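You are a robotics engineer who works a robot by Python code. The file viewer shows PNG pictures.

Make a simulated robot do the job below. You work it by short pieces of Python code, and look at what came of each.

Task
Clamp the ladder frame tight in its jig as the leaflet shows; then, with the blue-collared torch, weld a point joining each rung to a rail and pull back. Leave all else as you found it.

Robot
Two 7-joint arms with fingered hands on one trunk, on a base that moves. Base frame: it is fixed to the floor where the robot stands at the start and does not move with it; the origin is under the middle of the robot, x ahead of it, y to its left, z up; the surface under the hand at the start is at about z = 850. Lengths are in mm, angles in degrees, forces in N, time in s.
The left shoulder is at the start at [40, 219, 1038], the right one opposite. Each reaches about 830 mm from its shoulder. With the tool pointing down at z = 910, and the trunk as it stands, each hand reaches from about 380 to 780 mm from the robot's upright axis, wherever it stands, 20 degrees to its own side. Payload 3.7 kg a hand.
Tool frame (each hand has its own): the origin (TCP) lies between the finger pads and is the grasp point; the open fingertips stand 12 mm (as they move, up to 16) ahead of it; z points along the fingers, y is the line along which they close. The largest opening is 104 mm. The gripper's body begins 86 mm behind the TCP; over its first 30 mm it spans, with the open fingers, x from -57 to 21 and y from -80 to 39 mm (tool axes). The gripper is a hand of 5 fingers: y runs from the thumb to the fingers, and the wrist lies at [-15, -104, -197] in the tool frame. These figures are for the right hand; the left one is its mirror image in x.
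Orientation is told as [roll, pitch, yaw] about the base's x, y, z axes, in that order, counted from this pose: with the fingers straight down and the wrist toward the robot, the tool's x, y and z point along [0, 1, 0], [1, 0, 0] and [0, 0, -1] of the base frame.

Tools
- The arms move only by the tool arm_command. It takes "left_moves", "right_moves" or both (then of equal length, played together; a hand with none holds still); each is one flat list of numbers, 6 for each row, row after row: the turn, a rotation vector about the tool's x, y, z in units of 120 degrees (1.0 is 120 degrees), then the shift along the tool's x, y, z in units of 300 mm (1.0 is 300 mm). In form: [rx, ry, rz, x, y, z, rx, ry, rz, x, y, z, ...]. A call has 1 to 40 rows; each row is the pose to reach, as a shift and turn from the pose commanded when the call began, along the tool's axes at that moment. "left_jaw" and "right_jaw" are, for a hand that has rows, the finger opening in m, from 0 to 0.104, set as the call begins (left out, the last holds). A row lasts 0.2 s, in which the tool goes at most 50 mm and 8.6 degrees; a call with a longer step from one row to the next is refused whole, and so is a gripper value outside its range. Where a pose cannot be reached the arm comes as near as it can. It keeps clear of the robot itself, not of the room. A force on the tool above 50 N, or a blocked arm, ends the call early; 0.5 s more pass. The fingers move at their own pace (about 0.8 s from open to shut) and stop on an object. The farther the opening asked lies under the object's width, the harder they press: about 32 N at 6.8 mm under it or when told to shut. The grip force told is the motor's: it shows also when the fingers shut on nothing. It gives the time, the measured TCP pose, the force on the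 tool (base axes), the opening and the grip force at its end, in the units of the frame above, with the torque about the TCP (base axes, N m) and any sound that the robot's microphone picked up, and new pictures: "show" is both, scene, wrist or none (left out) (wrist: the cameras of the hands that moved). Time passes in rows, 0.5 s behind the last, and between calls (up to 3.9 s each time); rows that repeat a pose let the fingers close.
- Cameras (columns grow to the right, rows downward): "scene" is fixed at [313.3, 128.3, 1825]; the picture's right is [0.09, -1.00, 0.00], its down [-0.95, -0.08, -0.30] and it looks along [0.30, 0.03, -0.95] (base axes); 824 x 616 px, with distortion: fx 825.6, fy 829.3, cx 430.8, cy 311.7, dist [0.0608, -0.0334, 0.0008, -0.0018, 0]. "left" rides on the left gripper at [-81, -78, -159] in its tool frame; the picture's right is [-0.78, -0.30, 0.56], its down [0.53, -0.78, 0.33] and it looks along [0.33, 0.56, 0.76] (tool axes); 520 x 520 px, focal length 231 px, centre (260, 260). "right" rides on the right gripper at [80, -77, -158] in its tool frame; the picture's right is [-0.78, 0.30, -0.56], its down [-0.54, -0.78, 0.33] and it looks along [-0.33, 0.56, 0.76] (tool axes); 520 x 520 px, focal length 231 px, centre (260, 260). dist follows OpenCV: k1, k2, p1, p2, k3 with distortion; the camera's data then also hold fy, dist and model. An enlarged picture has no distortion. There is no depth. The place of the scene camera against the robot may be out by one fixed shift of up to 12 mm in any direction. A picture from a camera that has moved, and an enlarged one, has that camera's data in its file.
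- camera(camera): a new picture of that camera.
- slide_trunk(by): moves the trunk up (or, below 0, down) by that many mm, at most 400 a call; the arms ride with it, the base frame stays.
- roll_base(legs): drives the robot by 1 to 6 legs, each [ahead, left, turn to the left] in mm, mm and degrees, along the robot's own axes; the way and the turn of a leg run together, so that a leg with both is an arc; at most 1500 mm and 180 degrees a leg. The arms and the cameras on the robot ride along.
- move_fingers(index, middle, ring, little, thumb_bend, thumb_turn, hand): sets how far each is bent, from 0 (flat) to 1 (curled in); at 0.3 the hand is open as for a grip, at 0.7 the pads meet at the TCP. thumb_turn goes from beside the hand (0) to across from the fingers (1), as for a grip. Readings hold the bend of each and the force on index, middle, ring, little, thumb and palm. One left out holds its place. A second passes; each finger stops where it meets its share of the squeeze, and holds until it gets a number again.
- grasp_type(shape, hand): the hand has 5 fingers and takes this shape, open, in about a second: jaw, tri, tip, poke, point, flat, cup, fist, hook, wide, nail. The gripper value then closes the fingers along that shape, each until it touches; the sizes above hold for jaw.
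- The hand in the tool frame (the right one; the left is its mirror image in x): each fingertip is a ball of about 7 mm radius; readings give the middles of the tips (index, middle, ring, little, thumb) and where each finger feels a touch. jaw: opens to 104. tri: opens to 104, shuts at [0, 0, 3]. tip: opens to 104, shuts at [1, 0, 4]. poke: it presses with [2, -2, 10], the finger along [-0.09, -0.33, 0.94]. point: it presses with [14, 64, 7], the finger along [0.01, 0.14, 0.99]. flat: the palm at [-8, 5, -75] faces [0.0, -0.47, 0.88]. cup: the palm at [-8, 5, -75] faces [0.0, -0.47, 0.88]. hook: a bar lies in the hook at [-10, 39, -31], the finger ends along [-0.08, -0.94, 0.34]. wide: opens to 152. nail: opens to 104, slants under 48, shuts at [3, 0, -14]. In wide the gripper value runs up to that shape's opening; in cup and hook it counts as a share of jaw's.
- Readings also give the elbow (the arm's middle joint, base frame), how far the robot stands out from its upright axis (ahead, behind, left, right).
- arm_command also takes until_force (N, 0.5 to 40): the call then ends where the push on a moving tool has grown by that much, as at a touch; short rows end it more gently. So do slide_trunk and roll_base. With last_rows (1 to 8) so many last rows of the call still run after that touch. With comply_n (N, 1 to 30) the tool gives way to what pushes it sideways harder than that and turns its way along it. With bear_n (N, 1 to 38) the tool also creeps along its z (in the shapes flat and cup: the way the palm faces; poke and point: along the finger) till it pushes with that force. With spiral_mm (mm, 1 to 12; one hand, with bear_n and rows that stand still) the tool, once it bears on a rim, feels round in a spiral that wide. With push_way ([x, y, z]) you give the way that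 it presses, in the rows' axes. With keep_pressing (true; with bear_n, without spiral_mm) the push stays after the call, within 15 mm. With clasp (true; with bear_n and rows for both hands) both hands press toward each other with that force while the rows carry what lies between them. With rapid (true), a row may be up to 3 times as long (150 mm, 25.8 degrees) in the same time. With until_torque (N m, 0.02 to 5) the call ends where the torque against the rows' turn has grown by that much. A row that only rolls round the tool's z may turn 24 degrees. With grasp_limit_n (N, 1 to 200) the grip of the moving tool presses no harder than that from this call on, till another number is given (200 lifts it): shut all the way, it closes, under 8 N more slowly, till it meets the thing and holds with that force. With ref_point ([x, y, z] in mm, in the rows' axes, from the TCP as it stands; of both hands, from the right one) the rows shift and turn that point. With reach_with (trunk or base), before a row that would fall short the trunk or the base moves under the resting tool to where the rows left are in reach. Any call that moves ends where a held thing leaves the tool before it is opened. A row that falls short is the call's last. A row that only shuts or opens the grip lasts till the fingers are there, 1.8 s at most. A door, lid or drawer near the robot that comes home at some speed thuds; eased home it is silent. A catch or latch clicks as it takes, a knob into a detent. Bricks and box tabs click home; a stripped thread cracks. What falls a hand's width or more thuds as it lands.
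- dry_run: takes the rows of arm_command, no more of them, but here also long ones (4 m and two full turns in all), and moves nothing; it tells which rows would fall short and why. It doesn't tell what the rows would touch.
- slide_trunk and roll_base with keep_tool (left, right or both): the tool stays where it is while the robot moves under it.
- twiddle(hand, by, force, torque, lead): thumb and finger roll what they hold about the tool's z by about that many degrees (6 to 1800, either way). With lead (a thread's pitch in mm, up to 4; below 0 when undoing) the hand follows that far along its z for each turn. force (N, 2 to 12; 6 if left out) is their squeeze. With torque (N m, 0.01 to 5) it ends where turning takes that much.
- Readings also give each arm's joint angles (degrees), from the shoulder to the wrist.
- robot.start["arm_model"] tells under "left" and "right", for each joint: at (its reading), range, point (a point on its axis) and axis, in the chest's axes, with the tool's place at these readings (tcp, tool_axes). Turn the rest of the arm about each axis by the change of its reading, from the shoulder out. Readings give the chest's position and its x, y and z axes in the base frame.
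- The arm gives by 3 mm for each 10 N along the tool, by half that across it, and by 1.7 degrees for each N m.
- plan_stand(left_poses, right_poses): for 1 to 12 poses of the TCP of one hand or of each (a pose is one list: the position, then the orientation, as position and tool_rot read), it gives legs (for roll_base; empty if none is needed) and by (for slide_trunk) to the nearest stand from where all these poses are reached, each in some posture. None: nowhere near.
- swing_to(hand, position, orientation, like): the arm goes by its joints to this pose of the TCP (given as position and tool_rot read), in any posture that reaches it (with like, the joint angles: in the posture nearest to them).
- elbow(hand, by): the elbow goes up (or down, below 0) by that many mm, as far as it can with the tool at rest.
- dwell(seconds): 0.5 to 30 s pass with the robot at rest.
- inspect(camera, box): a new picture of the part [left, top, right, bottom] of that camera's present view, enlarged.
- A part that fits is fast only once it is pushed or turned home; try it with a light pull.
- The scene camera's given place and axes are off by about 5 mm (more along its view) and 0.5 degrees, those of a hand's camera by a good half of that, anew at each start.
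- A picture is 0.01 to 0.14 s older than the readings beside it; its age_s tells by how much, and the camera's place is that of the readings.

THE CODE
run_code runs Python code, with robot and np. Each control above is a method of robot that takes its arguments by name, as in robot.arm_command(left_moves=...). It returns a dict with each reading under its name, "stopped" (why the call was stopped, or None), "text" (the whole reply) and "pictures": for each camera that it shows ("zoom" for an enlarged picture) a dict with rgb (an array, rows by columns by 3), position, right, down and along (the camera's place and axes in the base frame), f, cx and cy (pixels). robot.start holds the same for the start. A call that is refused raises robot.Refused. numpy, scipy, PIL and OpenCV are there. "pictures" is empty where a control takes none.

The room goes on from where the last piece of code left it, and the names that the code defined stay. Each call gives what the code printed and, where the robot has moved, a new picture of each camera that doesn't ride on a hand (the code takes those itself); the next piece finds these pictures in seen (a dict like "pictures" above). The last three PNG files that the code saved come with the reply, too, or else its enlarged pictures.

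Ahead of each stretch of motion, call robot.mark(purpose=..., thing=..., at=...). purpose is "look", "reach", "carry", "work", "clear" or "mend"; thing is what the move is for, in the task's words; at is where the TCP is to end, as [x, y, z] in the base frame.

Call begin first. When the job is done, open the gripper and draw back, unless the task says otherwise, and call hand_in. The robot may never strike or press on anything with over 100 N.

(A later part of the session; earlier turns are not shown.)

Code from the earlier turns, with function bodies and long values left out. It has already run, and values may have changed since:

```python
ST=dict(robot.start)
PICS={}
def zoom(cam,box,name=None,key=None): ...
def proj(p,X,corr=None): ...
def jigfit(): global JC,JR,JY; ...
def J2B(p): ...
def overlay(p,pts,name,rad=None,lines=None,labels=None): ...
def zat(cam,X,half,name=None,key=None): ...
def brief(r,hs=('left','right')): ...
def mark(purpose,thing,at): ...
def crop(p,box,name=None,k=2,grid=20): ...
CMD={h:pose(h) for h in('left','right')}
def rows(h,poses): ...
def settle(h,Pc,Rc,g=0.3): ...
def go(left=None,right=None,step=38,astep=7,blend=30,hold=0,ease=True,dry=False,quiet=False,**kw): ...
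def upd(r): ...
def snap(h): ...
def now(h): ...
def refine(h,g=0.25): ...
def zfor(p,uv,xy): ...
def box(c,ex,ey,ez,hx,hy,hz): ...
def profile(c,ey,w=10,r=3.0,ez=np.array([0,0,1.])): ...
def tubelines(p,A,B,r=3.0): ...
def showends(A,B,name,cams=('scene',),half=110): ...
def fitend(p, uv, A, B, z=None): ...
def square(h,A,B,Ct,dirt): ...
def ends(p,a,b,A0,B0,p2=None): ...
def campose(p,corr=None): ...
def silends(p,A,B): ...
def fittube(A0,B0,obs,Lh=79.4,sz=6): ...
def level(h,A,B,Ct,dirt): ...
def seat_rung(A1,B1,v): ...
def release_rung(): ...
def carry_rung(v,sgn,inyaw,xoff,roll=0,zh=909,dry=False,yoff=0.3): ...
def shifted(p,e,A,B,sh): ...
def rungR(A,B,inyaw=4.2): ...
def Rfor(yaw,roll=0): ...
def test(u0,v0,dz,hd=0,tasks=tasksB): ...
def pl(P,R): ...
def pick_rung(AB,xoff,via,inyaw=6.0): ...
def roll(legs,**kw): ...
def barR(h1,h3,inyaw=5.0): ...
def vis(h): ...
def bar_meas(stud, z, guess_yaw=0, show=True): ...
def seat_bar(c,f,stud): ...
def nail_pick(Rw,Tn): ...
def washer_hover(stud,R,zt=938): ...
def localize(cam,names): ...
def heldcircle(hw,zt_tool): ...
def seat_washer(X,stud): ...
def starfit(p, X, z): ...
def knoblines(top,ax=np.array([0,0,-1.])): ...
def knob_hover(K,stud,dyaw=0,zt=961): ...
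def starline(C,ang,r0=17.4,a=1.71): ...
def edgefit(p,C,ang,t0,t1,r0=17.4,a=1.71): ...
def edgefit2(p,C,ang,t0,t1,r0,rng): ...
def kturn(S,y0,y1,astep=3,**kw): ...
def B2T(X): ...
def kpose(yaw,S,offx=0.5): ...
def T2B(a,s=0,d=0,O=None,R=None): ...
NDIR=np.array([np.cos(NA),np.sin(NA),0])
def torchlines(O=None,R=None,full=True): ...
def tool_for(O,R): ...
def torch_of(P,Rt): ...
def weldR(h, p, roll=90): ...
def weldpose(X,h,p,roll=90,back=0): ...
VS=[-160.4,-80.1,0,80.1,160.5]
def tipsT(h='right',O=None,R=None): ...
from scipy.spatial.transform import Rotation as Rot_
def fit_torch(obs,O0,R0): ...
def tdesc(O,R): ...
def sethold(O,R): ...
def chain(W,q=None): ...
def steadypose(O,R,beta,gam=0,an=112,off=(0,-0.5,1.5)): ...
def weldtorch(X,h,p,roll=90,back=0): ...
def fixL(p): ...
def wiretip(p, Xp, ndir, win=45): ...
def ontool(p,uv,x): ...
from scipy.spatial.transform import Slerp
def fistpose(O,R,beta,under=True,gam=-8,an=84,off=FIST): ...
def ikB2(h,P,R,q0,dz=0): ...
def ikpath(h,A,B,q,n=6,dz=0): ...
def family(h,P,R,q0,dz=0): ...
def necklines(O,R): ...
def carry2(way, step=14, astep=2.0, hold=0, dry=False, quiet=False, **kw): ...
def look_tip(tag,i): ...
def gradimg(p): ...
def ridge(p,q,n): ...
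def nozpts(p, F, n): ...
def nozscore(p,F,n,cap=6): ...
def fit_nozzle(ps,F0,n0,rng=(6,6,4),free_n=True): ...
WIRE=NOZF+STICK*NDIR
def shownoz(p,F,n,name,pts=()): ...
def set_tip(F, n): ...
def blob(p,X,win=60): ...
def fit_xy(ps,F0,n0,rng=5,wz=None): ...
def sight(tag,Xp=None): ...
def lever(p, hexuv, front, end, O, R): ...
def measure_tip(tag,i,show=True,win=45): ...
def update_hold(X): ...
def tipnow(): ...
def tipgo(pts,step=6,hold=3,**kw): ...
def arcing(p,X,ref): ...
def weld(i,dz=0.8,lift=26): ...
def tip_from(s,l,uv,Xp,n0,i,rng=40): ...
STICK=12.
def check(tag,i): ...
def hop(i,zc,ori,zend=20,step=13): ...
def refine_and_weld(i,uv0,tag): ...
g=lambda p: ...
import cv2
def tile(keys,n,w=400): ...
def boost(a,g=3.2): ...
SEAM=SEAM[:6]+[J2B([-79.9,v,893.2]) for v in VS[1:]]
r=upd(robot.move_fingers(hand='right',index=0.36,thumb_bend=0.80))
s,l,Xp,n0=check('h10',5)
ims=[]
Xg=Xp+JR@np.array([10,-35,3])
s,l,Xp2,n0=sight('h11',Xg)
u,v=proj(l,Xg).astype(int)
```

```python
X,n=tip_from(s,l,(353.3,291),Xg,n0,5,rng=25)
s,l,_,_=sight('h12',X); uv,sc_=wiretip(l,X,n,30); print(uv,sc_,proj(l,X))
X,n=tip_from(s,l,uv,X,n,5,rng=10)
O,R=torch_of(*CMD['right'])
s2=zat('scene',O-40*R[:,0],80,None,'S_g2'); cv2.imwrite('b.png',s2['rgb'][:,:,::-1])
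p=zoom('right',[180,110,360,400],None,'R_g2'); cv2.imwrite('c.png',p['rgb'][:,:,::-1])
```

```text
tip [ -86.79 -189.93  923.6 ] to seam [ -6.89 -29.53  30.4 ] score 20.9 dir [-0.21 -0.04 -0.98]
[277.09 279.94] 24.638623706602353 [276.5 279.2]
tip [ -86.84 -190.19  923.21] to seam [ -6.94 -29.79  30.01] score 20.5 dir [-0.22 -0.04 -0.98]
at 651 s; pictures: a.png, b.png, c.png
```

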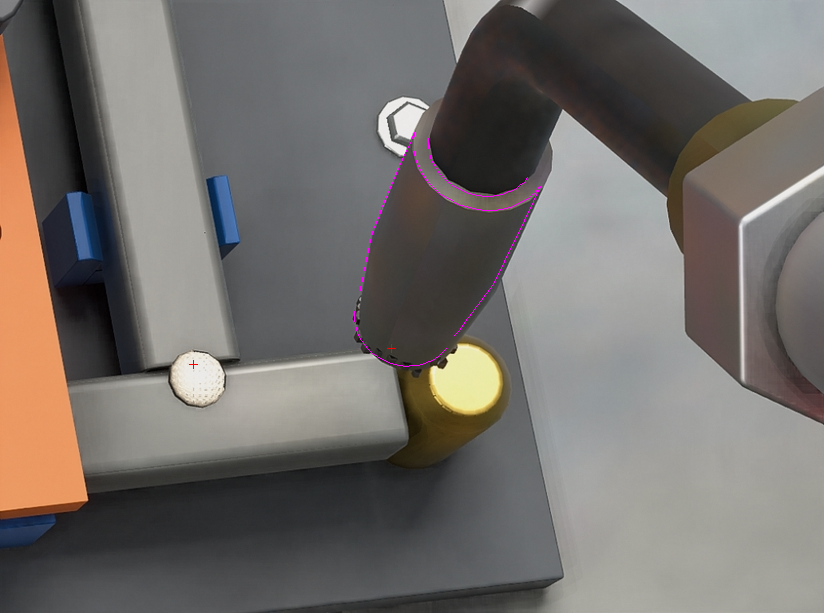

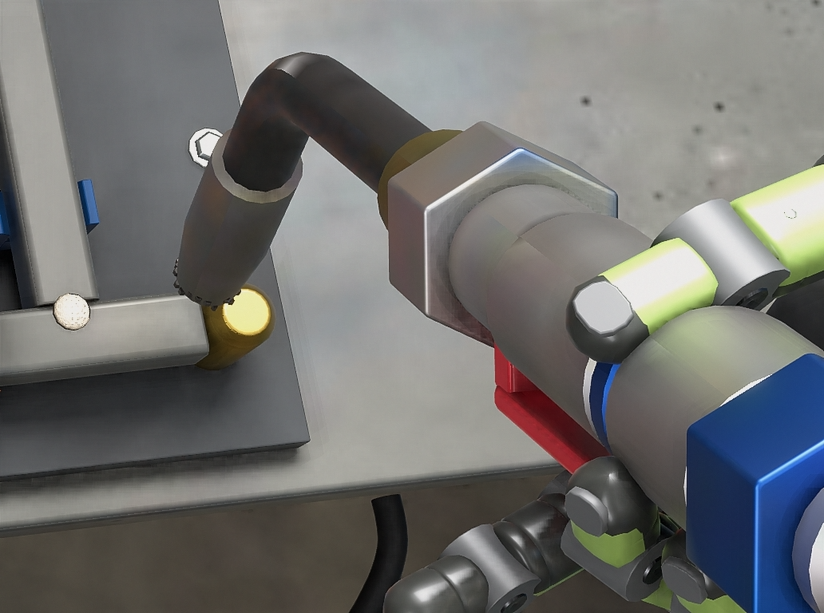

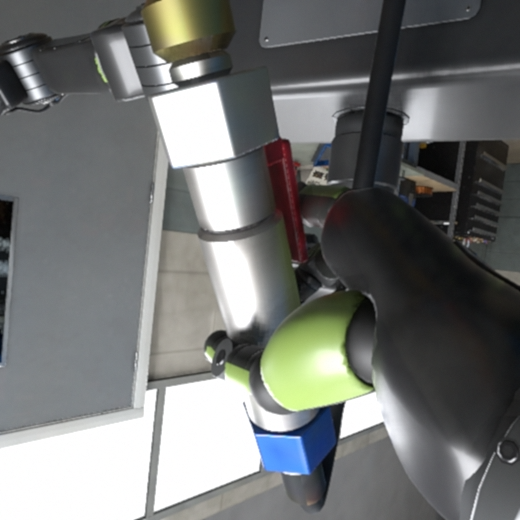

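```python
update_hold(X); O,R=torch_of(*CMD['right']); tdesc(O,R); print('model noz',np.round(JR.T@R@NDIR,2),'seen',np.round(JR.T@n,2))
def hop2(i,zc,ori,zend=20,step=12,du=1.0):
    X0=tipnow(); O,R=torch_of(*CMD['right']); Rn=weldR(*ori); sl=Slerp([0,1],Rot_.from_matrix([R,Rn])); W=[]; Xe=SEAM[i]+JR@np.array([du,0,zend])
    for t,z in((0.12,zc),(0.8,zc)):
        X=X0+(Xe-X0)*t; X[2]=z; Rr=sl(t).as_matrix(); W.append(tool_for(X-Rr@WIRE,Rr)+(12,))
    W.append(tool_for(Xe-Rn@WIRE,Rn)); return W
W=hop2(6,938,(10,62,94),zend=24); chain(W); d=go(right=W,step=12,astep=1.5,dry=True)
```

```text
O [-133.33 -167.61 1181.93] head -7.0 pitch 59.8 s down 29.6 wire [ -86.84 -190.19  923.21] nozf [ -84.41 -188.98  934.9 ]
model noz [-0.2  -0.1  -0.97] seen [-0.22 -0.04 -0.98]
  tcp [-173. -145. 1289.] q [106.  36. -60.  98.   1.  72. -22.] err 0.0 margin 43 elbow [-257. -534. 1110.] hose [-235. -149. 1379.]
  tcp [-158. -104. 1292.] q [101.  26. -56.  96.  -3.  66. -22.] err 0.0 margin 48 elbow [-214. -501. 1092.] hose [-217. -119. 1384.]
  tcp [-153.  -92. 1272.] q [ 97.  24. -56.  99.  -5.  64. -24.] err 0.0 margin 45 elbow [-203. -495. 1072.] hose [-212. -110. 1364.]
10 rows; every row is in reach
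right fingertips at the last pose, as now bent (base frame): [[407.0, -15.0, 1212.0], [426.0, -34.0, 1270.0], [416.0, -49.0, 1278.0], [435.0, -78.0, 1282.0], [457.0, -31.0, 1276.0]]
at 651 s; pictures: scene
```

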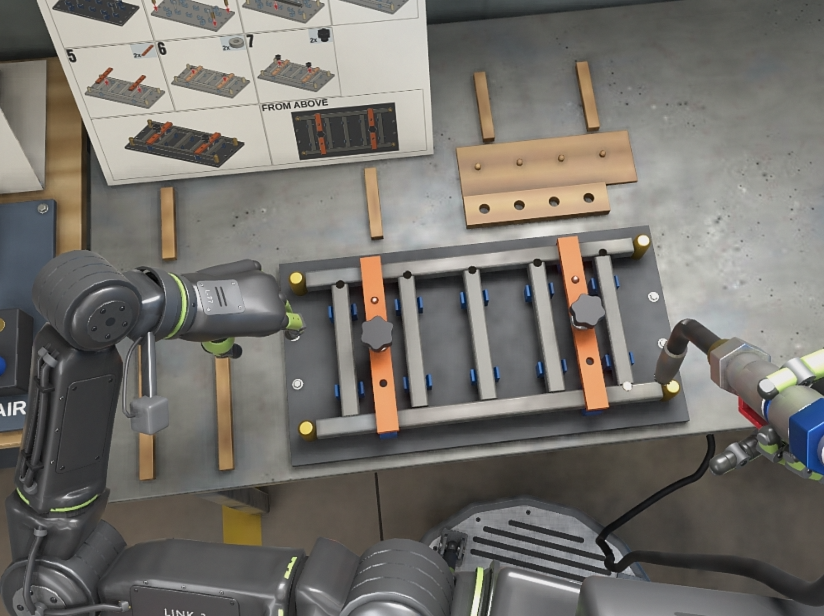

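```python
mark('mend','rung',W[-1][0])
r=go(right=W,step=11,astep=1.4,hold=5); print(r.get('heard'),ST['right_touch'],ST['right_bend'])
s,l,Xp,n0=check('h13',6)
```

```text
t 654.3 stopped: None
  right J [-153.93  -90.38 1272.9 ] rot [-140.3    45.1   149.67] F [  0.19  -0.55 -11.3 ] T [ 0.05 -0.18  0.02] gap 66.9 grip 31.4 ff [4.1, 9.0, 11.3, 14.5, 23.4, 0.1] q [117.  31. -83.  99.  21.  67. -46.]
  > right joints allow a turn about the tool's z of: [360.0, -300.0]
None [[15.1, 44.1, -49.9], [-14.2, 12.3, 3.2], [-30.8, 10.0, 1.5], [-34.9, -10.2, -18.2], [1.8, -11.3, -6.8]] [0.2, 0.62, 0.63, 0.78, 0.63, 1.0]
expected wire px [281.96 276.57]
at 654 s; pictures: scene, a.png, b.png, c.png
```

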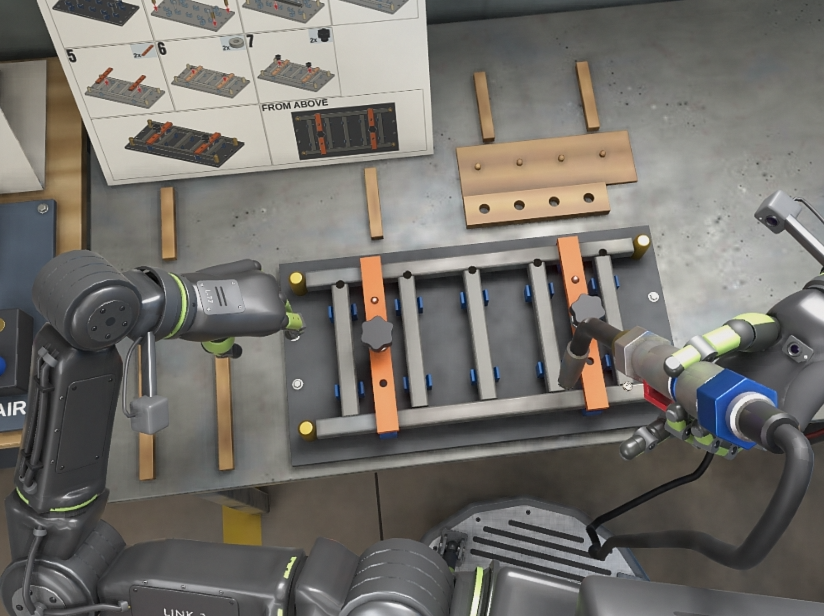

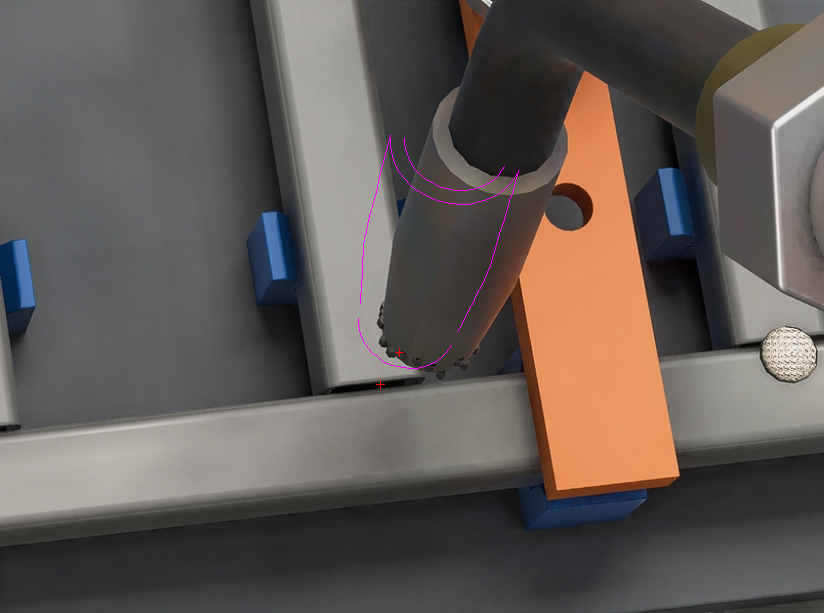

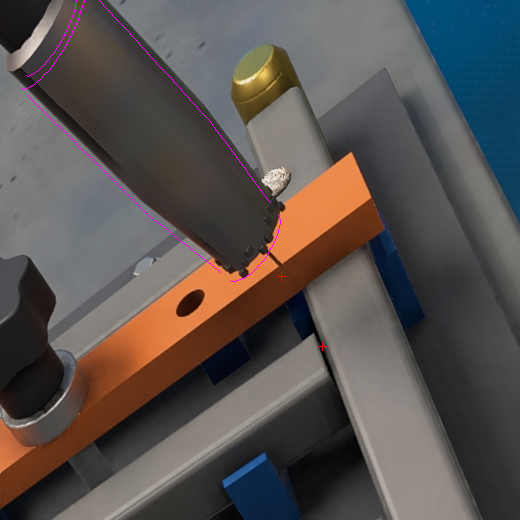

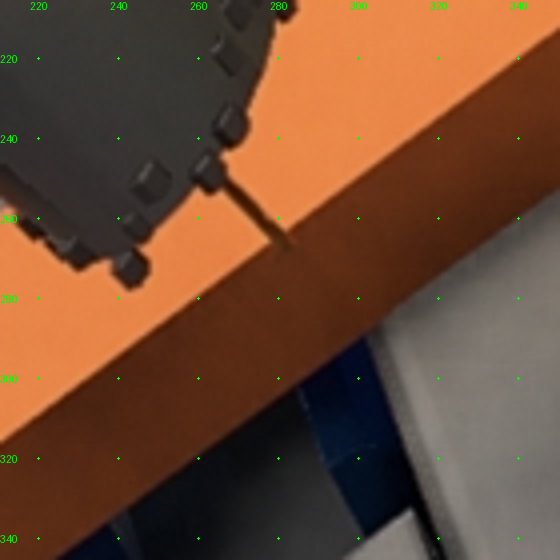

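```python
X,n=tip_from(s,l,(282.5,267),Xp,n0,6,rng=15)
X,n=tip_from(s,l,(282.5,267),X,n,6,rng=5)
update_hold(X)
mark('mend','rung',CMD['right'][0]+SEAM[6]+[0,0,14]-tipnow())
r=tipgo([SEAM[6]+JR@np.array([1.5,0,14])],step=4,hold=5)
print(r.get('heard'), r['right_bend'], r['right_touch'])
s,l,Xp,n0=check('h14',6)
```

```text
tip [-79.56 -83.04 917.5 ] to seam [ 0.04 -2.94 24.3 ] score 20.9 dir [-0.26  0.06 -0.96]
tip [-79.54 -83.38 917.29] to seam [ 0.06 -3.28 24.09] score 20.9 dir [-0.26  0.06 -0.96]
t 656.4 stopped: None
  right J [-152.26  -88.28 1261.7 ] rot [-140.3    45.1   149.67] F [  0.06   0.29 -10.3 ] T [ 0.1  -0.16  0.01] gap 66.9 grip 30.6 ff [4.1, 9.0, 11.4, 14.5, 23.3, 0.0] q [116.  31. -83. 100.  20.  66. -47.]
  > right joints allow a turn about the tool's z of: [360.0, -300.0]
None [0.2, 0.62, 0.63, 0.78, 0.63, 1.0] [[15.3, 44.3, -50.3], [-13.8, 12.0, 3.2], [-31.1, 9.3, 1.6], [-35.4, -9.6, -18.0], [2.2, -10.5, -7.3]]
expected wire px [278.63 273.49]
at 656 s; pictures: scene, a.png, b.png, c.png
```

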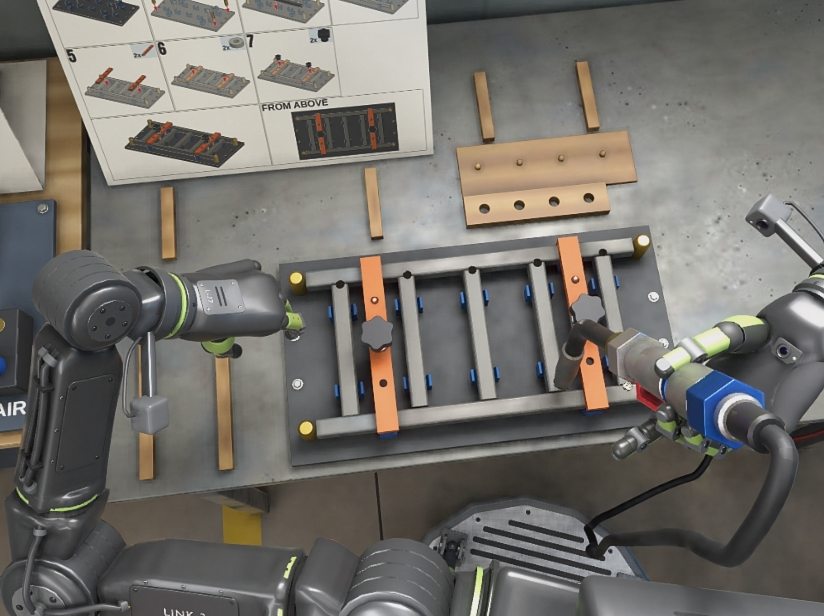

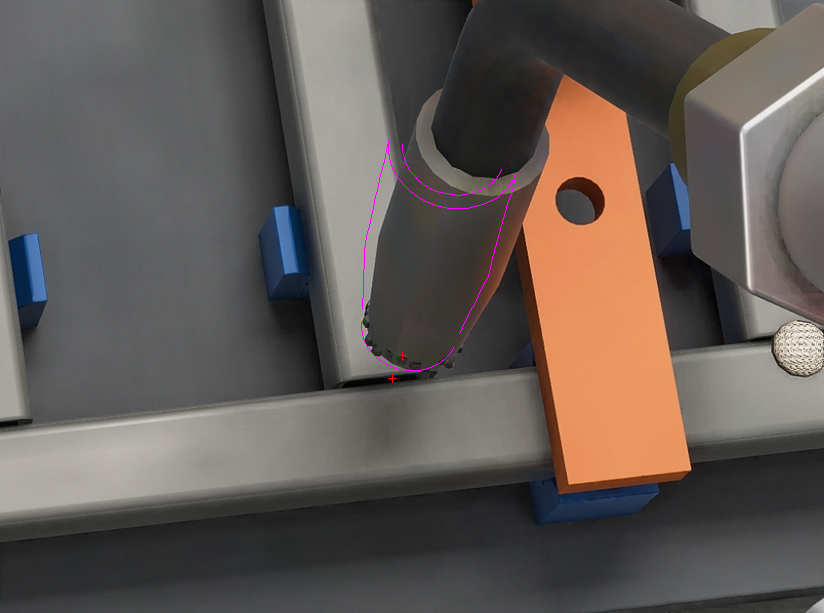

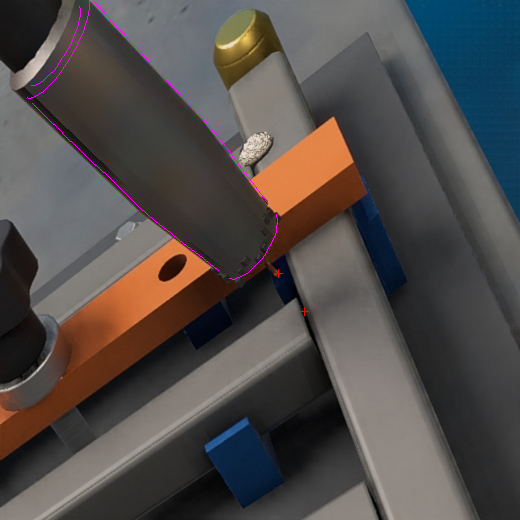

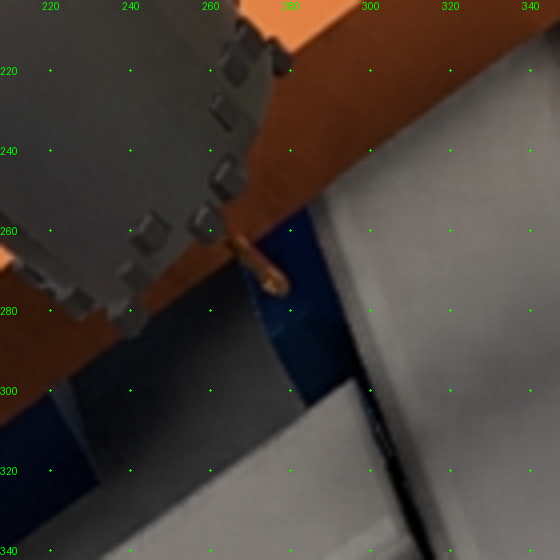

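```python
def weld2(i,dz=0.8,lift=36,nh=9,du=0.8):
    ref=fixL(snap('left')); T=SEAM[i]+JR@np.array([du,0,dz]); mark('work','rung',CMD['right'][0]+T-tipnow())
    r=tipgo([T],step=3.5,hold=0); t0=r['time']
    l=fixL(zat('left',SEAM[i]+[0,0,8],44,None,'L_w%d'%i)); full=fixL(snap('left')); a=arcing(full,SEAM[i],ref); print('arc?',a)
    P,Rt=CMD['right']; ok=a[0]>0.03 or a[1]>20
    zs=([0]*nh+[2,6,12,18,23,(23+lift)/2,lift]) if ok else [2,6,11,14]
    up=[(P+[0,0,z],Rt) for z in zs]
    r=upd(robot.arm_command(right_moves=rows('right',up))); settle('right',*up[-1]); brief(r,['right']); print('arc from about',t0-0.5,'lifted by',r['time'],r.get('heard'))
    return ok,l
X,n=tip_from(s,l,(278,275.3),Xp,n,6,rng=6); update_hold(X)
ok,lw=weld2(6,dz=0.8,lift=36,nh=9)
cv2.imwrite('b.png',lw['rgb'][:,:,::-1])
s=zat('scene',SEAM[6],45,None,'S_w7'); cv2.imwrite('a.png',s['rgb'][:,:,::-1])
l=fixL(zat('left',SEAM[6],35,None,'L_w7b')); cv2.imwrite('c.png',l['rgb'][:,:,::-1])
```

```text
tip [-77.74 -80.27 906.77] to seam [ 1.86 -0.17 13.57] score 20.8 dir [-0.26  0.06 -0.96]
t 657.9 stopped: None
  right J [-152.86  -87.74 1248.  ] rot [-140.3    45.1   149.67] F [ -0.32  -0.55 -10.9 ] T [ 0.1  -0.16  0.01] gap 66.9 grip 31.4 ff [4.1, 9.1, 11.3, 14.4, 23.4, 0.1] q [115.  32. -84. 102.  20.  65. -48.]
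  > right joints allow a turn about the tool's z of: [360.0, -290.0]
arc? (0.0, -4.041666666666657)
t 659.0 stopped: None
  right J [-152.76  -87.25 1262.  ] rot [-140.2    45.    149.77] F [ -0.36  -0.23 -10.1 ] T [ 0.06 -0.2   0.03] gap 66.9 grip 31.1 ff [4.1, 8.8, 11.3, 14.3, 23.5, 0.1] q [116.  31. -83. 100.  20.  66. -47.]
  > right joints allow a turn about the tool's z of: [360.0, -300.0]
arc from about 657.4 lifted by 659.0 None
at 659 s; pictures: scene, b.png, a.png, c.png
```

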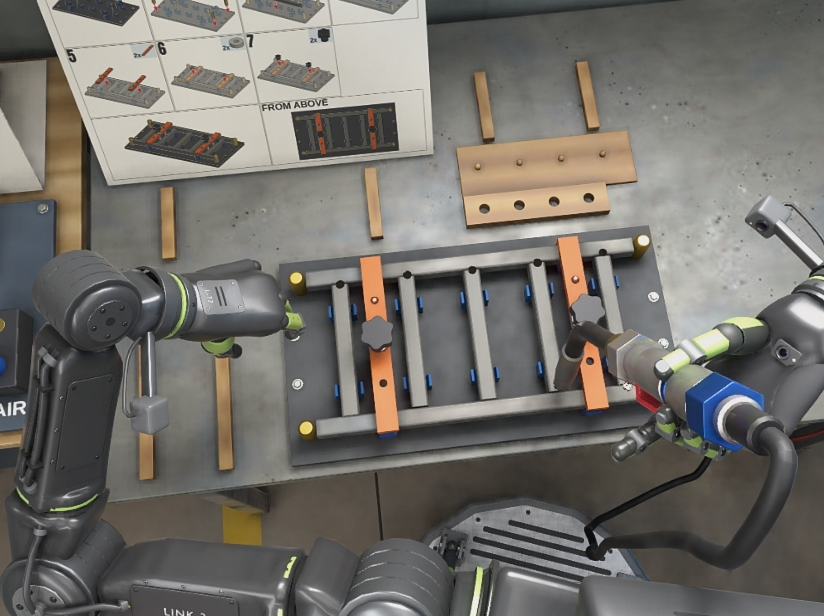

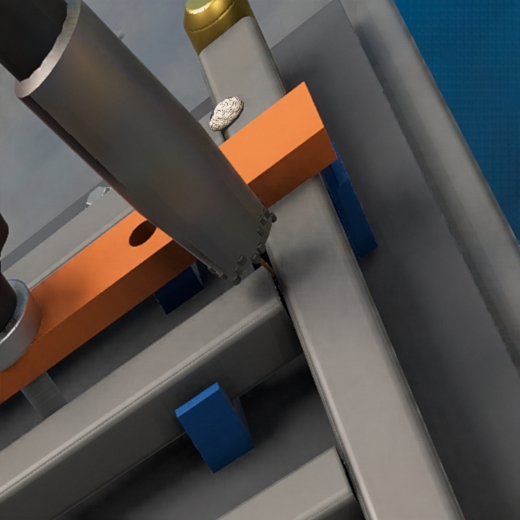

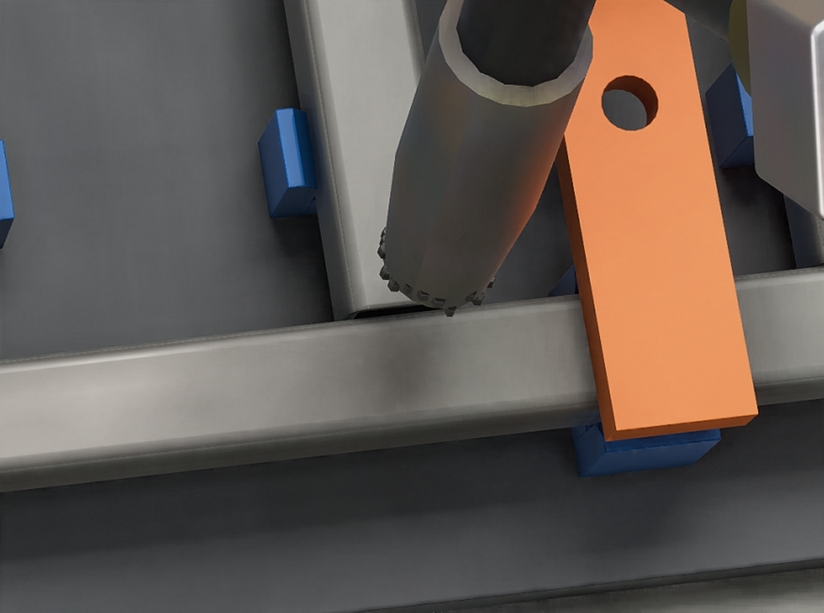

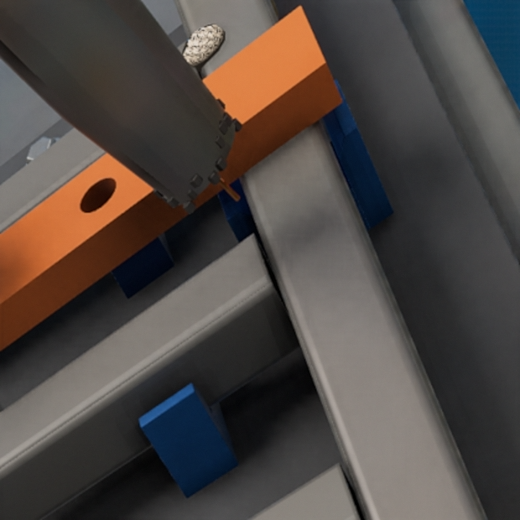

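```python
O,R=torch_of(*CMD['right'])
s2=zat('scene',O-70*R[:,0],70,None,'S_g3'); cv2.imwrite('a.png',s2['rgb'][:,:,::-1])
p=zoom('right',[215,165,335,285],None,'R_g3'); cv2.imwrite('b.png',p['rgb'][:,:,::-1])
pl=snap('left'); print(proj(pl,O), proj(pl,O-70*R[:,0]))
p2=zoom('right',[180,110,360,400],None,'R_g3b'); overlay(p2,[],'c.png',lines=torchlines(O,R))
P,Rt=now('right'); print([np.round(R.T@(P+Rt@np.array(t)-O),1) for t in ST['right_touch'] if t is not None]); print(tipsT('right',O,R))
```

```text
[ 181.34 -247.34] [ 113.43 -638.8 ]
[array([-47.9,  27.4, -11.1]), array([-108.2,    5.5,   11.3]), array([-121.9,   12.1,    4. ]), array([-122.7,    1.4,  -21.6]), array([-99.7, -20.1,  -0.3])]
[[ -62.4   46.    38.4]
 [-108.4    7.6   15.6]
 [-122.6   16.6    6.1]
 [-123.2    6.8  -28.2]
 [ -99.3  -21.9    9.6]]
at 659 s; pictures: a.png, b.png, c.png
```

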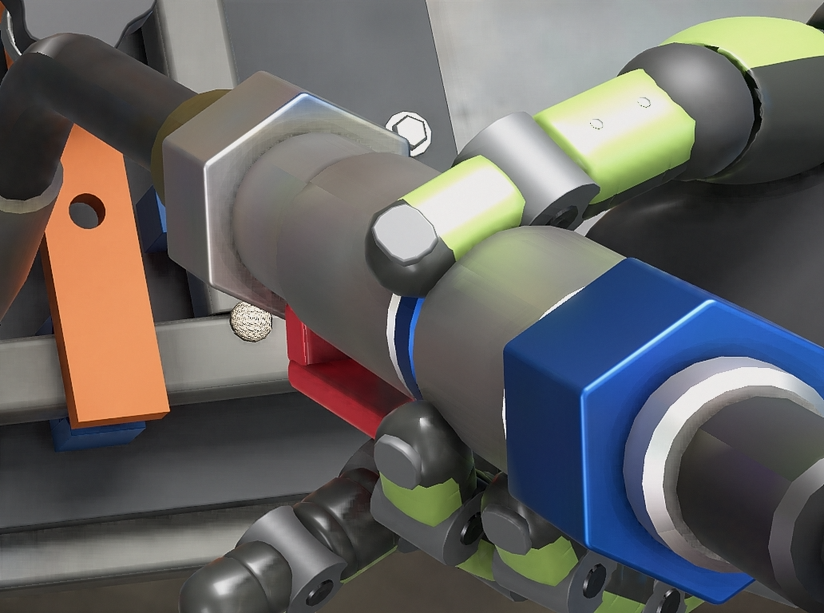

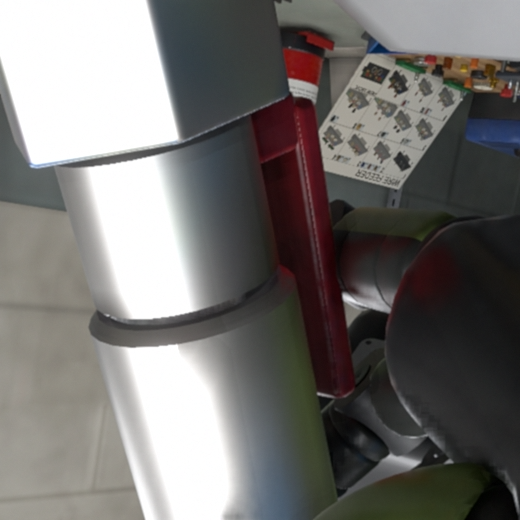

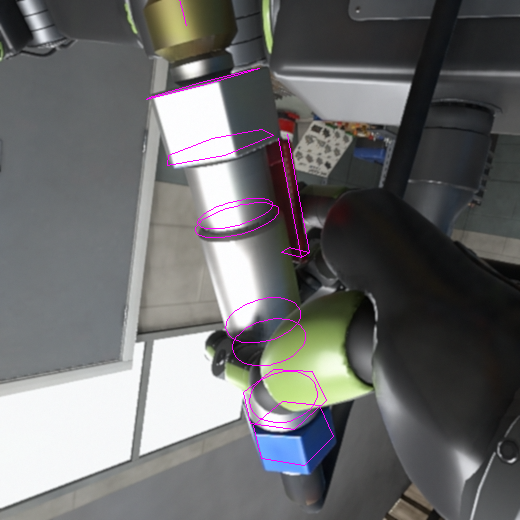

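```python
mark('mend','blue-collared torch',CMD['right'][0]+[0,0,28])
r=tipgo([SEAM[6]+JR@np.array([0,6,42])],step=12,hold=0)
ST.pop('heard',None)
r=upd(robot.move_fingers(hand='right',index=0.45,thumb_bend=0.80))
print(r.get('heard'), r['right_bend'], r['right_finger forces'], r.get('right_touch'))
r=upd(robot.dwell(seconds=1.5)); print(r.get('heard'), r['right_bend'], r['right_finger forces'], r.get('right_touch'))
s,l,Xp,n0=check('h15',6)
p=zoom('right',[215,165,335,285],None,'R_g4'); cv2.imwrite('c.png',np.hstack([PICS['R_g3']['rgb'],p['rgb']])[:,:,::-1])
```

```text
t 660.3 stopped: None
  right J [-154.62  -81.96 1290.4 ] rot [-140.4    45.1   149.67] F [  0.36   0.23 -11.8 ] T [ 0.08 -0.23  0.  ] gap 66.9 grip 30.7 ff [4.0, 8.9, 11.4, 14.4, 23.5, 0.1] q [119.  29. -82.  97.  22.  66. -44.]
  > right joints allow a turn about the tool's z of: [360.0, -240.0]
click [0.21, 0.62, 0.64, 0.78, 0.69, 1.0] [3.9, 8.2, 10.7, 11.2, 22.0, 0.0] [[13.2, 41.2, -45.9], [-14.2, 12.5, 2.6], [-31.4, 10.6, 1.2], [-35.2, -9.0, -19.2], [1.2, -11.9, -8.4]]
None [0.22, 0.62, 0.64, 0.78, 0.69, 1.0] [3.8, 8.4, 10.3, 11.4, 22.9, 0.0] [[13.2, 42.4, -47.2], [-13.5, 12.3, 2.7], [-30.6, 10.6, 1.3], [-34.3, -9.2, -19.2], [1.3, -12.1, -8.4]]
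expected wire px [282.91 274.61]
at 663 s; pictures: scene, a.png, b.png, c.png
```

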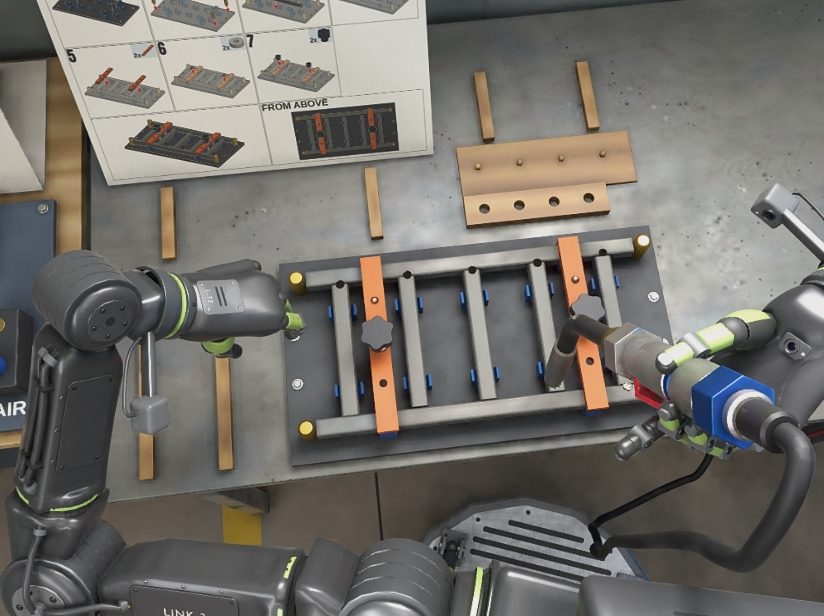

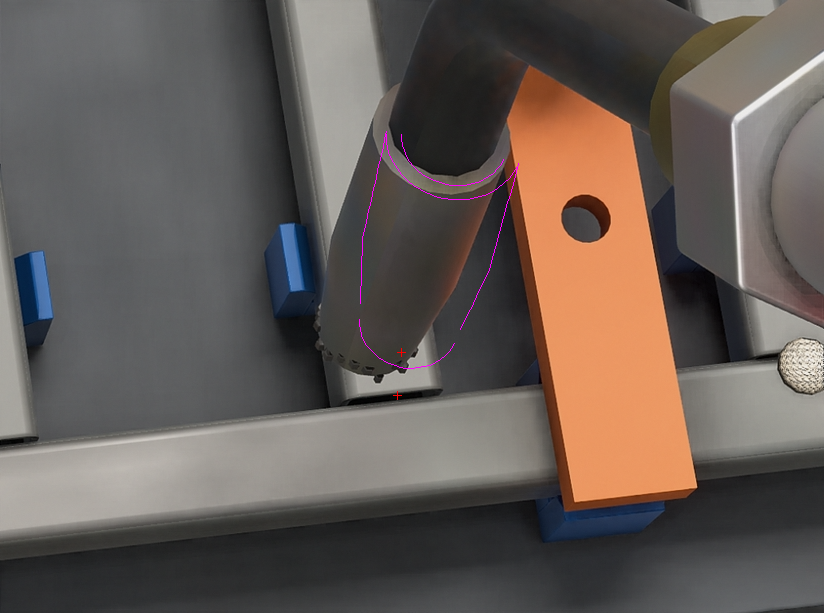

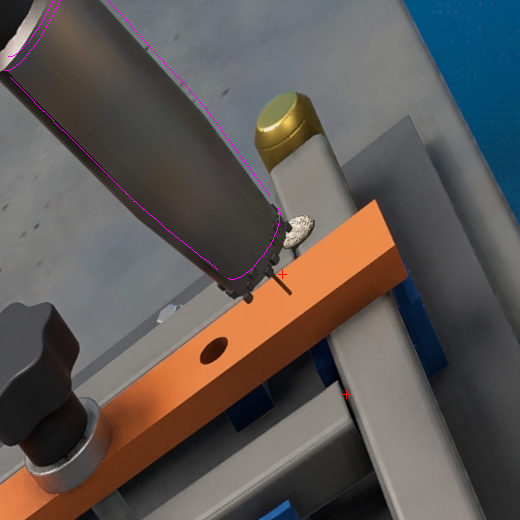

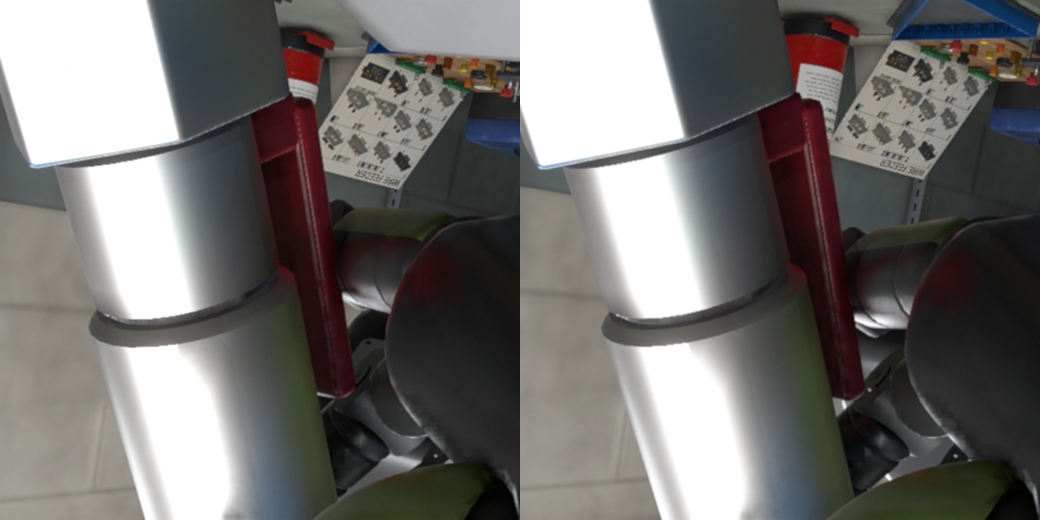

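```python
X,n=tip_from(s,l,(290.5,294),Xp,n,6,rng=20)
X,n=tip_from(s,l,(290.5,294),X,n,6,rng=5)
update_hold(X)
mark('mend','rung',CMD['right'][0]+SEAM[6]+[0,0,14]-tipnow())
r=tipgo([SEAM[6]+JR@np.array([1.2,2,24]),SEAM[6]+JR@np.array([1.2,0,14])],step=7,hold=4)
print(r.get('heard'), r['right_bend'], r['right_touch'])
s,l,Xp,n0=check('h16',6)
```

```text
tip [-79.79 -64.88 935.3 ] to seam [-0.19 15.22 42.1 ] score 19.8 dir [-0.26  0.08 -0.96]
tip [-79.79 -64.88 935.3 ] to seam [-0.19 15.22 42.1 ] score 19.8 dir [-0.26  0.08 -0.96]
t 665.0 stopped: None
  right J [-153.2   -97.17 1261.9 ] rot [-140.2    45.1   149.67] F [ -0.28  -0.35 -10.4 ] T [ 0.12 -0.21  0.01] gap 63.9 grip 28.7 ff [3.8, 8.3, 10.4, 11.4, 22.9, 0.0] q [117.  32. -84. 100.  20.  67. -47.]
  > right joints allow a turn about the tool's z of: [360.0, -300.0]
None [0.22, 0.62, 0.64, 0.78, 0.69, 1.0] [[12.9, 41.7, -46.8], [-14.1, 11.7, 2.7], [-30.4, 9.9, 1.8], [-35.6, -8.9, -18.8], [1.9, -12.5, -7.1]]
expected wire px [279.63 272.78]
at 665 s; pictures: scene, a.png, b.png, c.png
```

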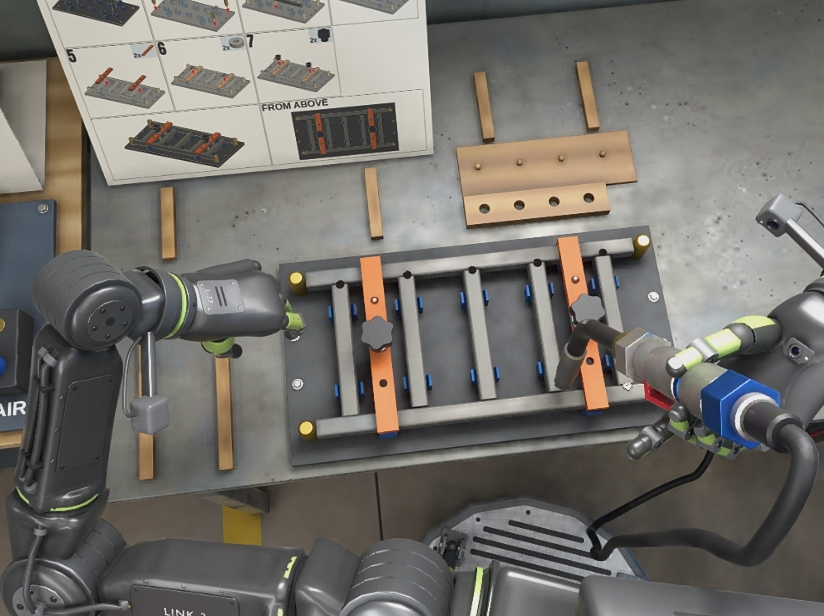

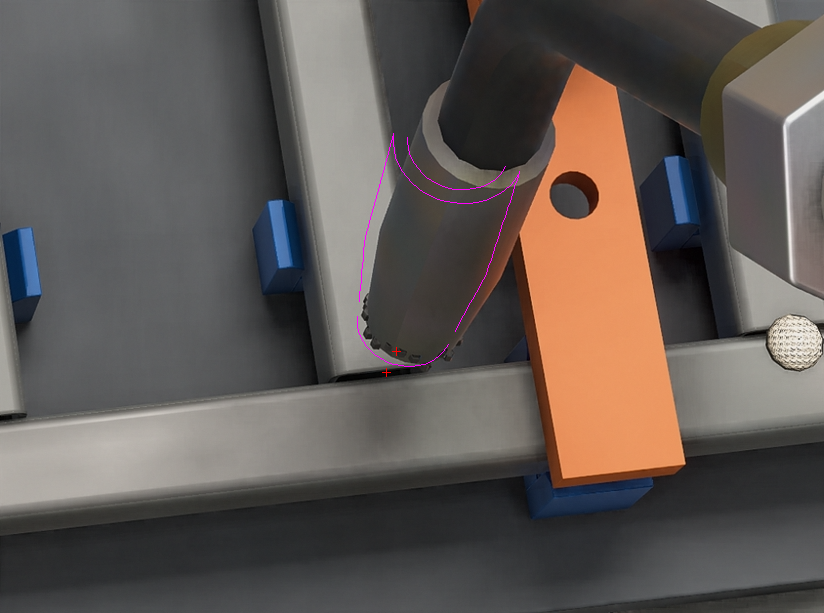

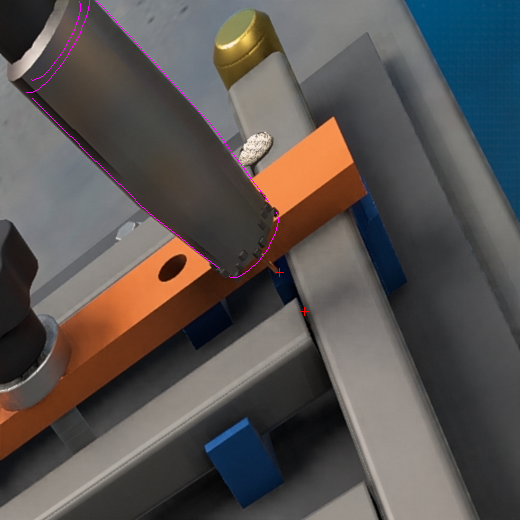

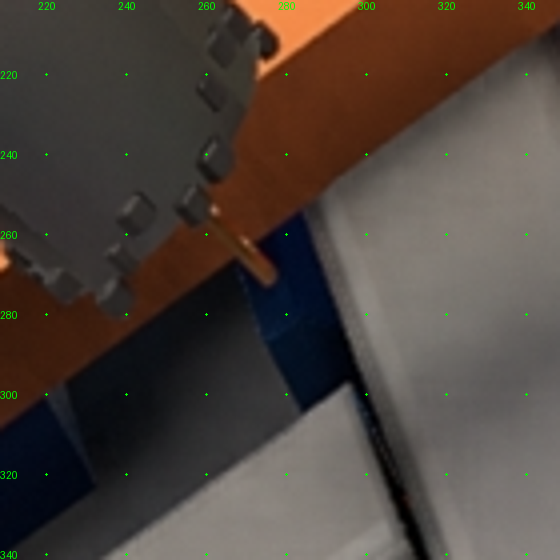

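```python
X,n=tip_from(s,l,(276.7,271.5),Xp,n,6,rng=6); update_hold(X)
ok,lw=weld2(6,dz=0.8,lift=36,nh=9)
cv2.imwrite('b.png',lw['rgb'][:,:,::-1])
s=zat('scene',SEAM[6],45,None,'S_w7'); cv2.imwrite('a.png',s['rgb'][:,:,::-1])
l=fixL(zat('left',SEAM[6],35,None,'L_w7b')); cv2.imwrite('c.png',l['rgb'][:,:,::-1])
```

```text
tip [-77.9  -80.1  908.01] to seam [ 1.7  -0.   14.81] score 21.1 dir [-0.26  0.09 -0.96]
t 666.9 stopped: None
  right J [-152.67  -96.57 1248.1 ] rot [-140.2    44.9   149.77] F [ -0.65  -0.68 -10.4 ] T [ 0.07 -0.12 -0.03] gap 63.8 grip 28.4 ff [3.9, 8.4, 10.1, 11.2, 22.9, 0.0] q [115.  33. -84. 102.  20.  66. -48.]
  > right joints allow a turn about the tool's z of: [360.0, -300.0]
arc? (0.4119897959183674, 96.38180272108842)
t 670.8 stopped: None
  right J [-152.95  -96.92 1283.6 ] rot [-140.2    45.1   149.77] F [ -0.18   0.14 -10.4 ] T [ 0.09 -0.14  0.04] gap 63.9 grip 28.5 ff [3.9, 8.1, 10.3, 11.3, 22.8, 0.1] q [118.  32. -83.  98.  21.  68. -44.]
  > right joints allow a turn about the tool's z of: [360.0, -300.0]
arc from about 666.4 lifted by 670.8 None
at 671 s; pictures: scene, b.png, a.png, c.png
```

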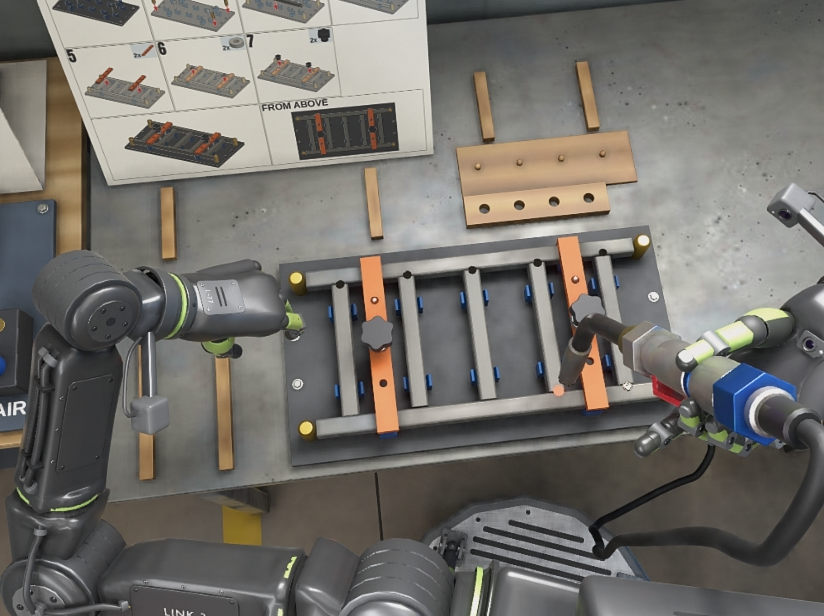

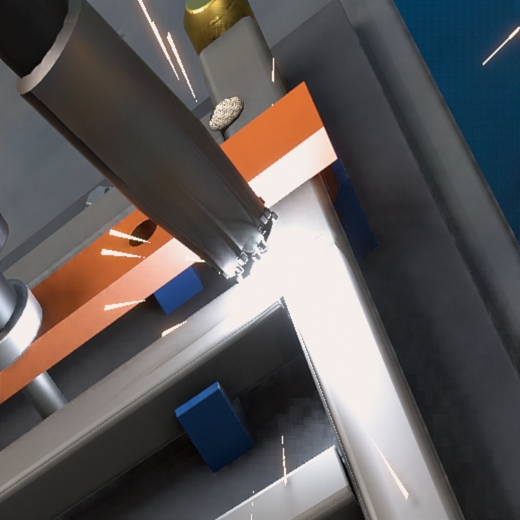

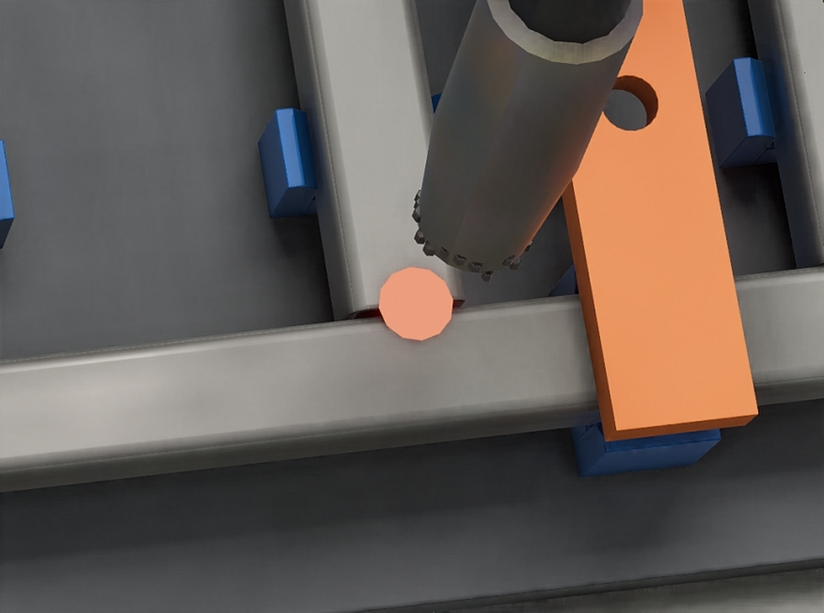

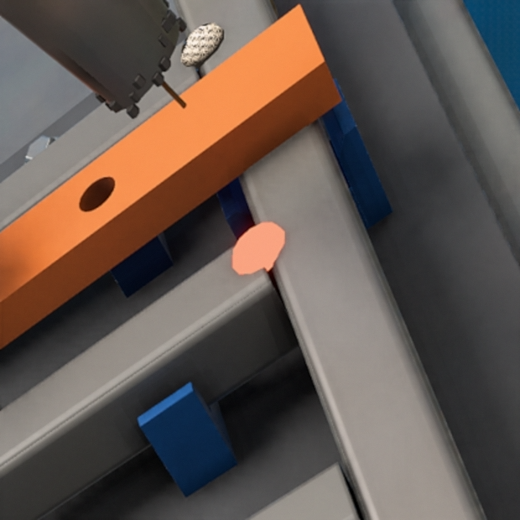

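```python
print(blob(PICS['S_w7'],SEAM[6],60))
W=hop2(7,928,(14,62,94),zend=16,du=1.2); chain(W)
mark('mend','rung',W[-1][0])
r=go(right=W,step=11,astep=1.4,hold=5); print(r.get('heard'),ST['right_touch'],ST['right_bend'])
s,l,Xp,n0=check('h17',7)
```

```text
(array([415.4 , 303.12]), array([5.98, 6.3 ]))
  tcp [-153.  -88. 1282.] q [104.  26. -64.  97.   4.  65. -31.] err 0.0 margin 47 elbow [-216. -498. 1105.] hose [-211. -108. 1374.]
  tcp [-152.  -33. 1283.] q [104.  16. -62.  93.  -1.  62. -29.] err 0.0 margin 39 elbow [-181. -454. 1106.] hose [-210.  -55. 1374.]
  tcp [-152.  -17. 1264.] q [102.  14. -63.  94.  -2.  60. -30.] err 0.0 margin 37 elbow [-173. -445. 1096.] hose [-209.  -39. 1356.]
t 674.2 stopped: None
  right J [-150.07  -15.38 1262.9 ] rot [-139.7    45.6   153.77] F [  0.71  -0.05 -11.  ] T [ 0.11 -0.18  0.05] gap 63.9 grip 30.3 ff [4.3, 8.4, 10.3, 14.5, 23.0, 0.0] q [118.  19. -83.  95.  21.  62. -49.]
  > right joints allow a turn about the tool's z of: [360.0, -240.0]
None [[13.0, 42.2, -46.9], [-14.1, 11.6, 2.8], [-30.5, 10.2, 1.5], [-34.8, -10.3, -17.4], [3.0, -12.0, -6.4]] [0.22, 0.62, 0.64, 0.79, 0.69, 1.0]
expected wire px [278.83 272.76]
at 674 s; pictures: scene, a.png, b.png, c.png
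```

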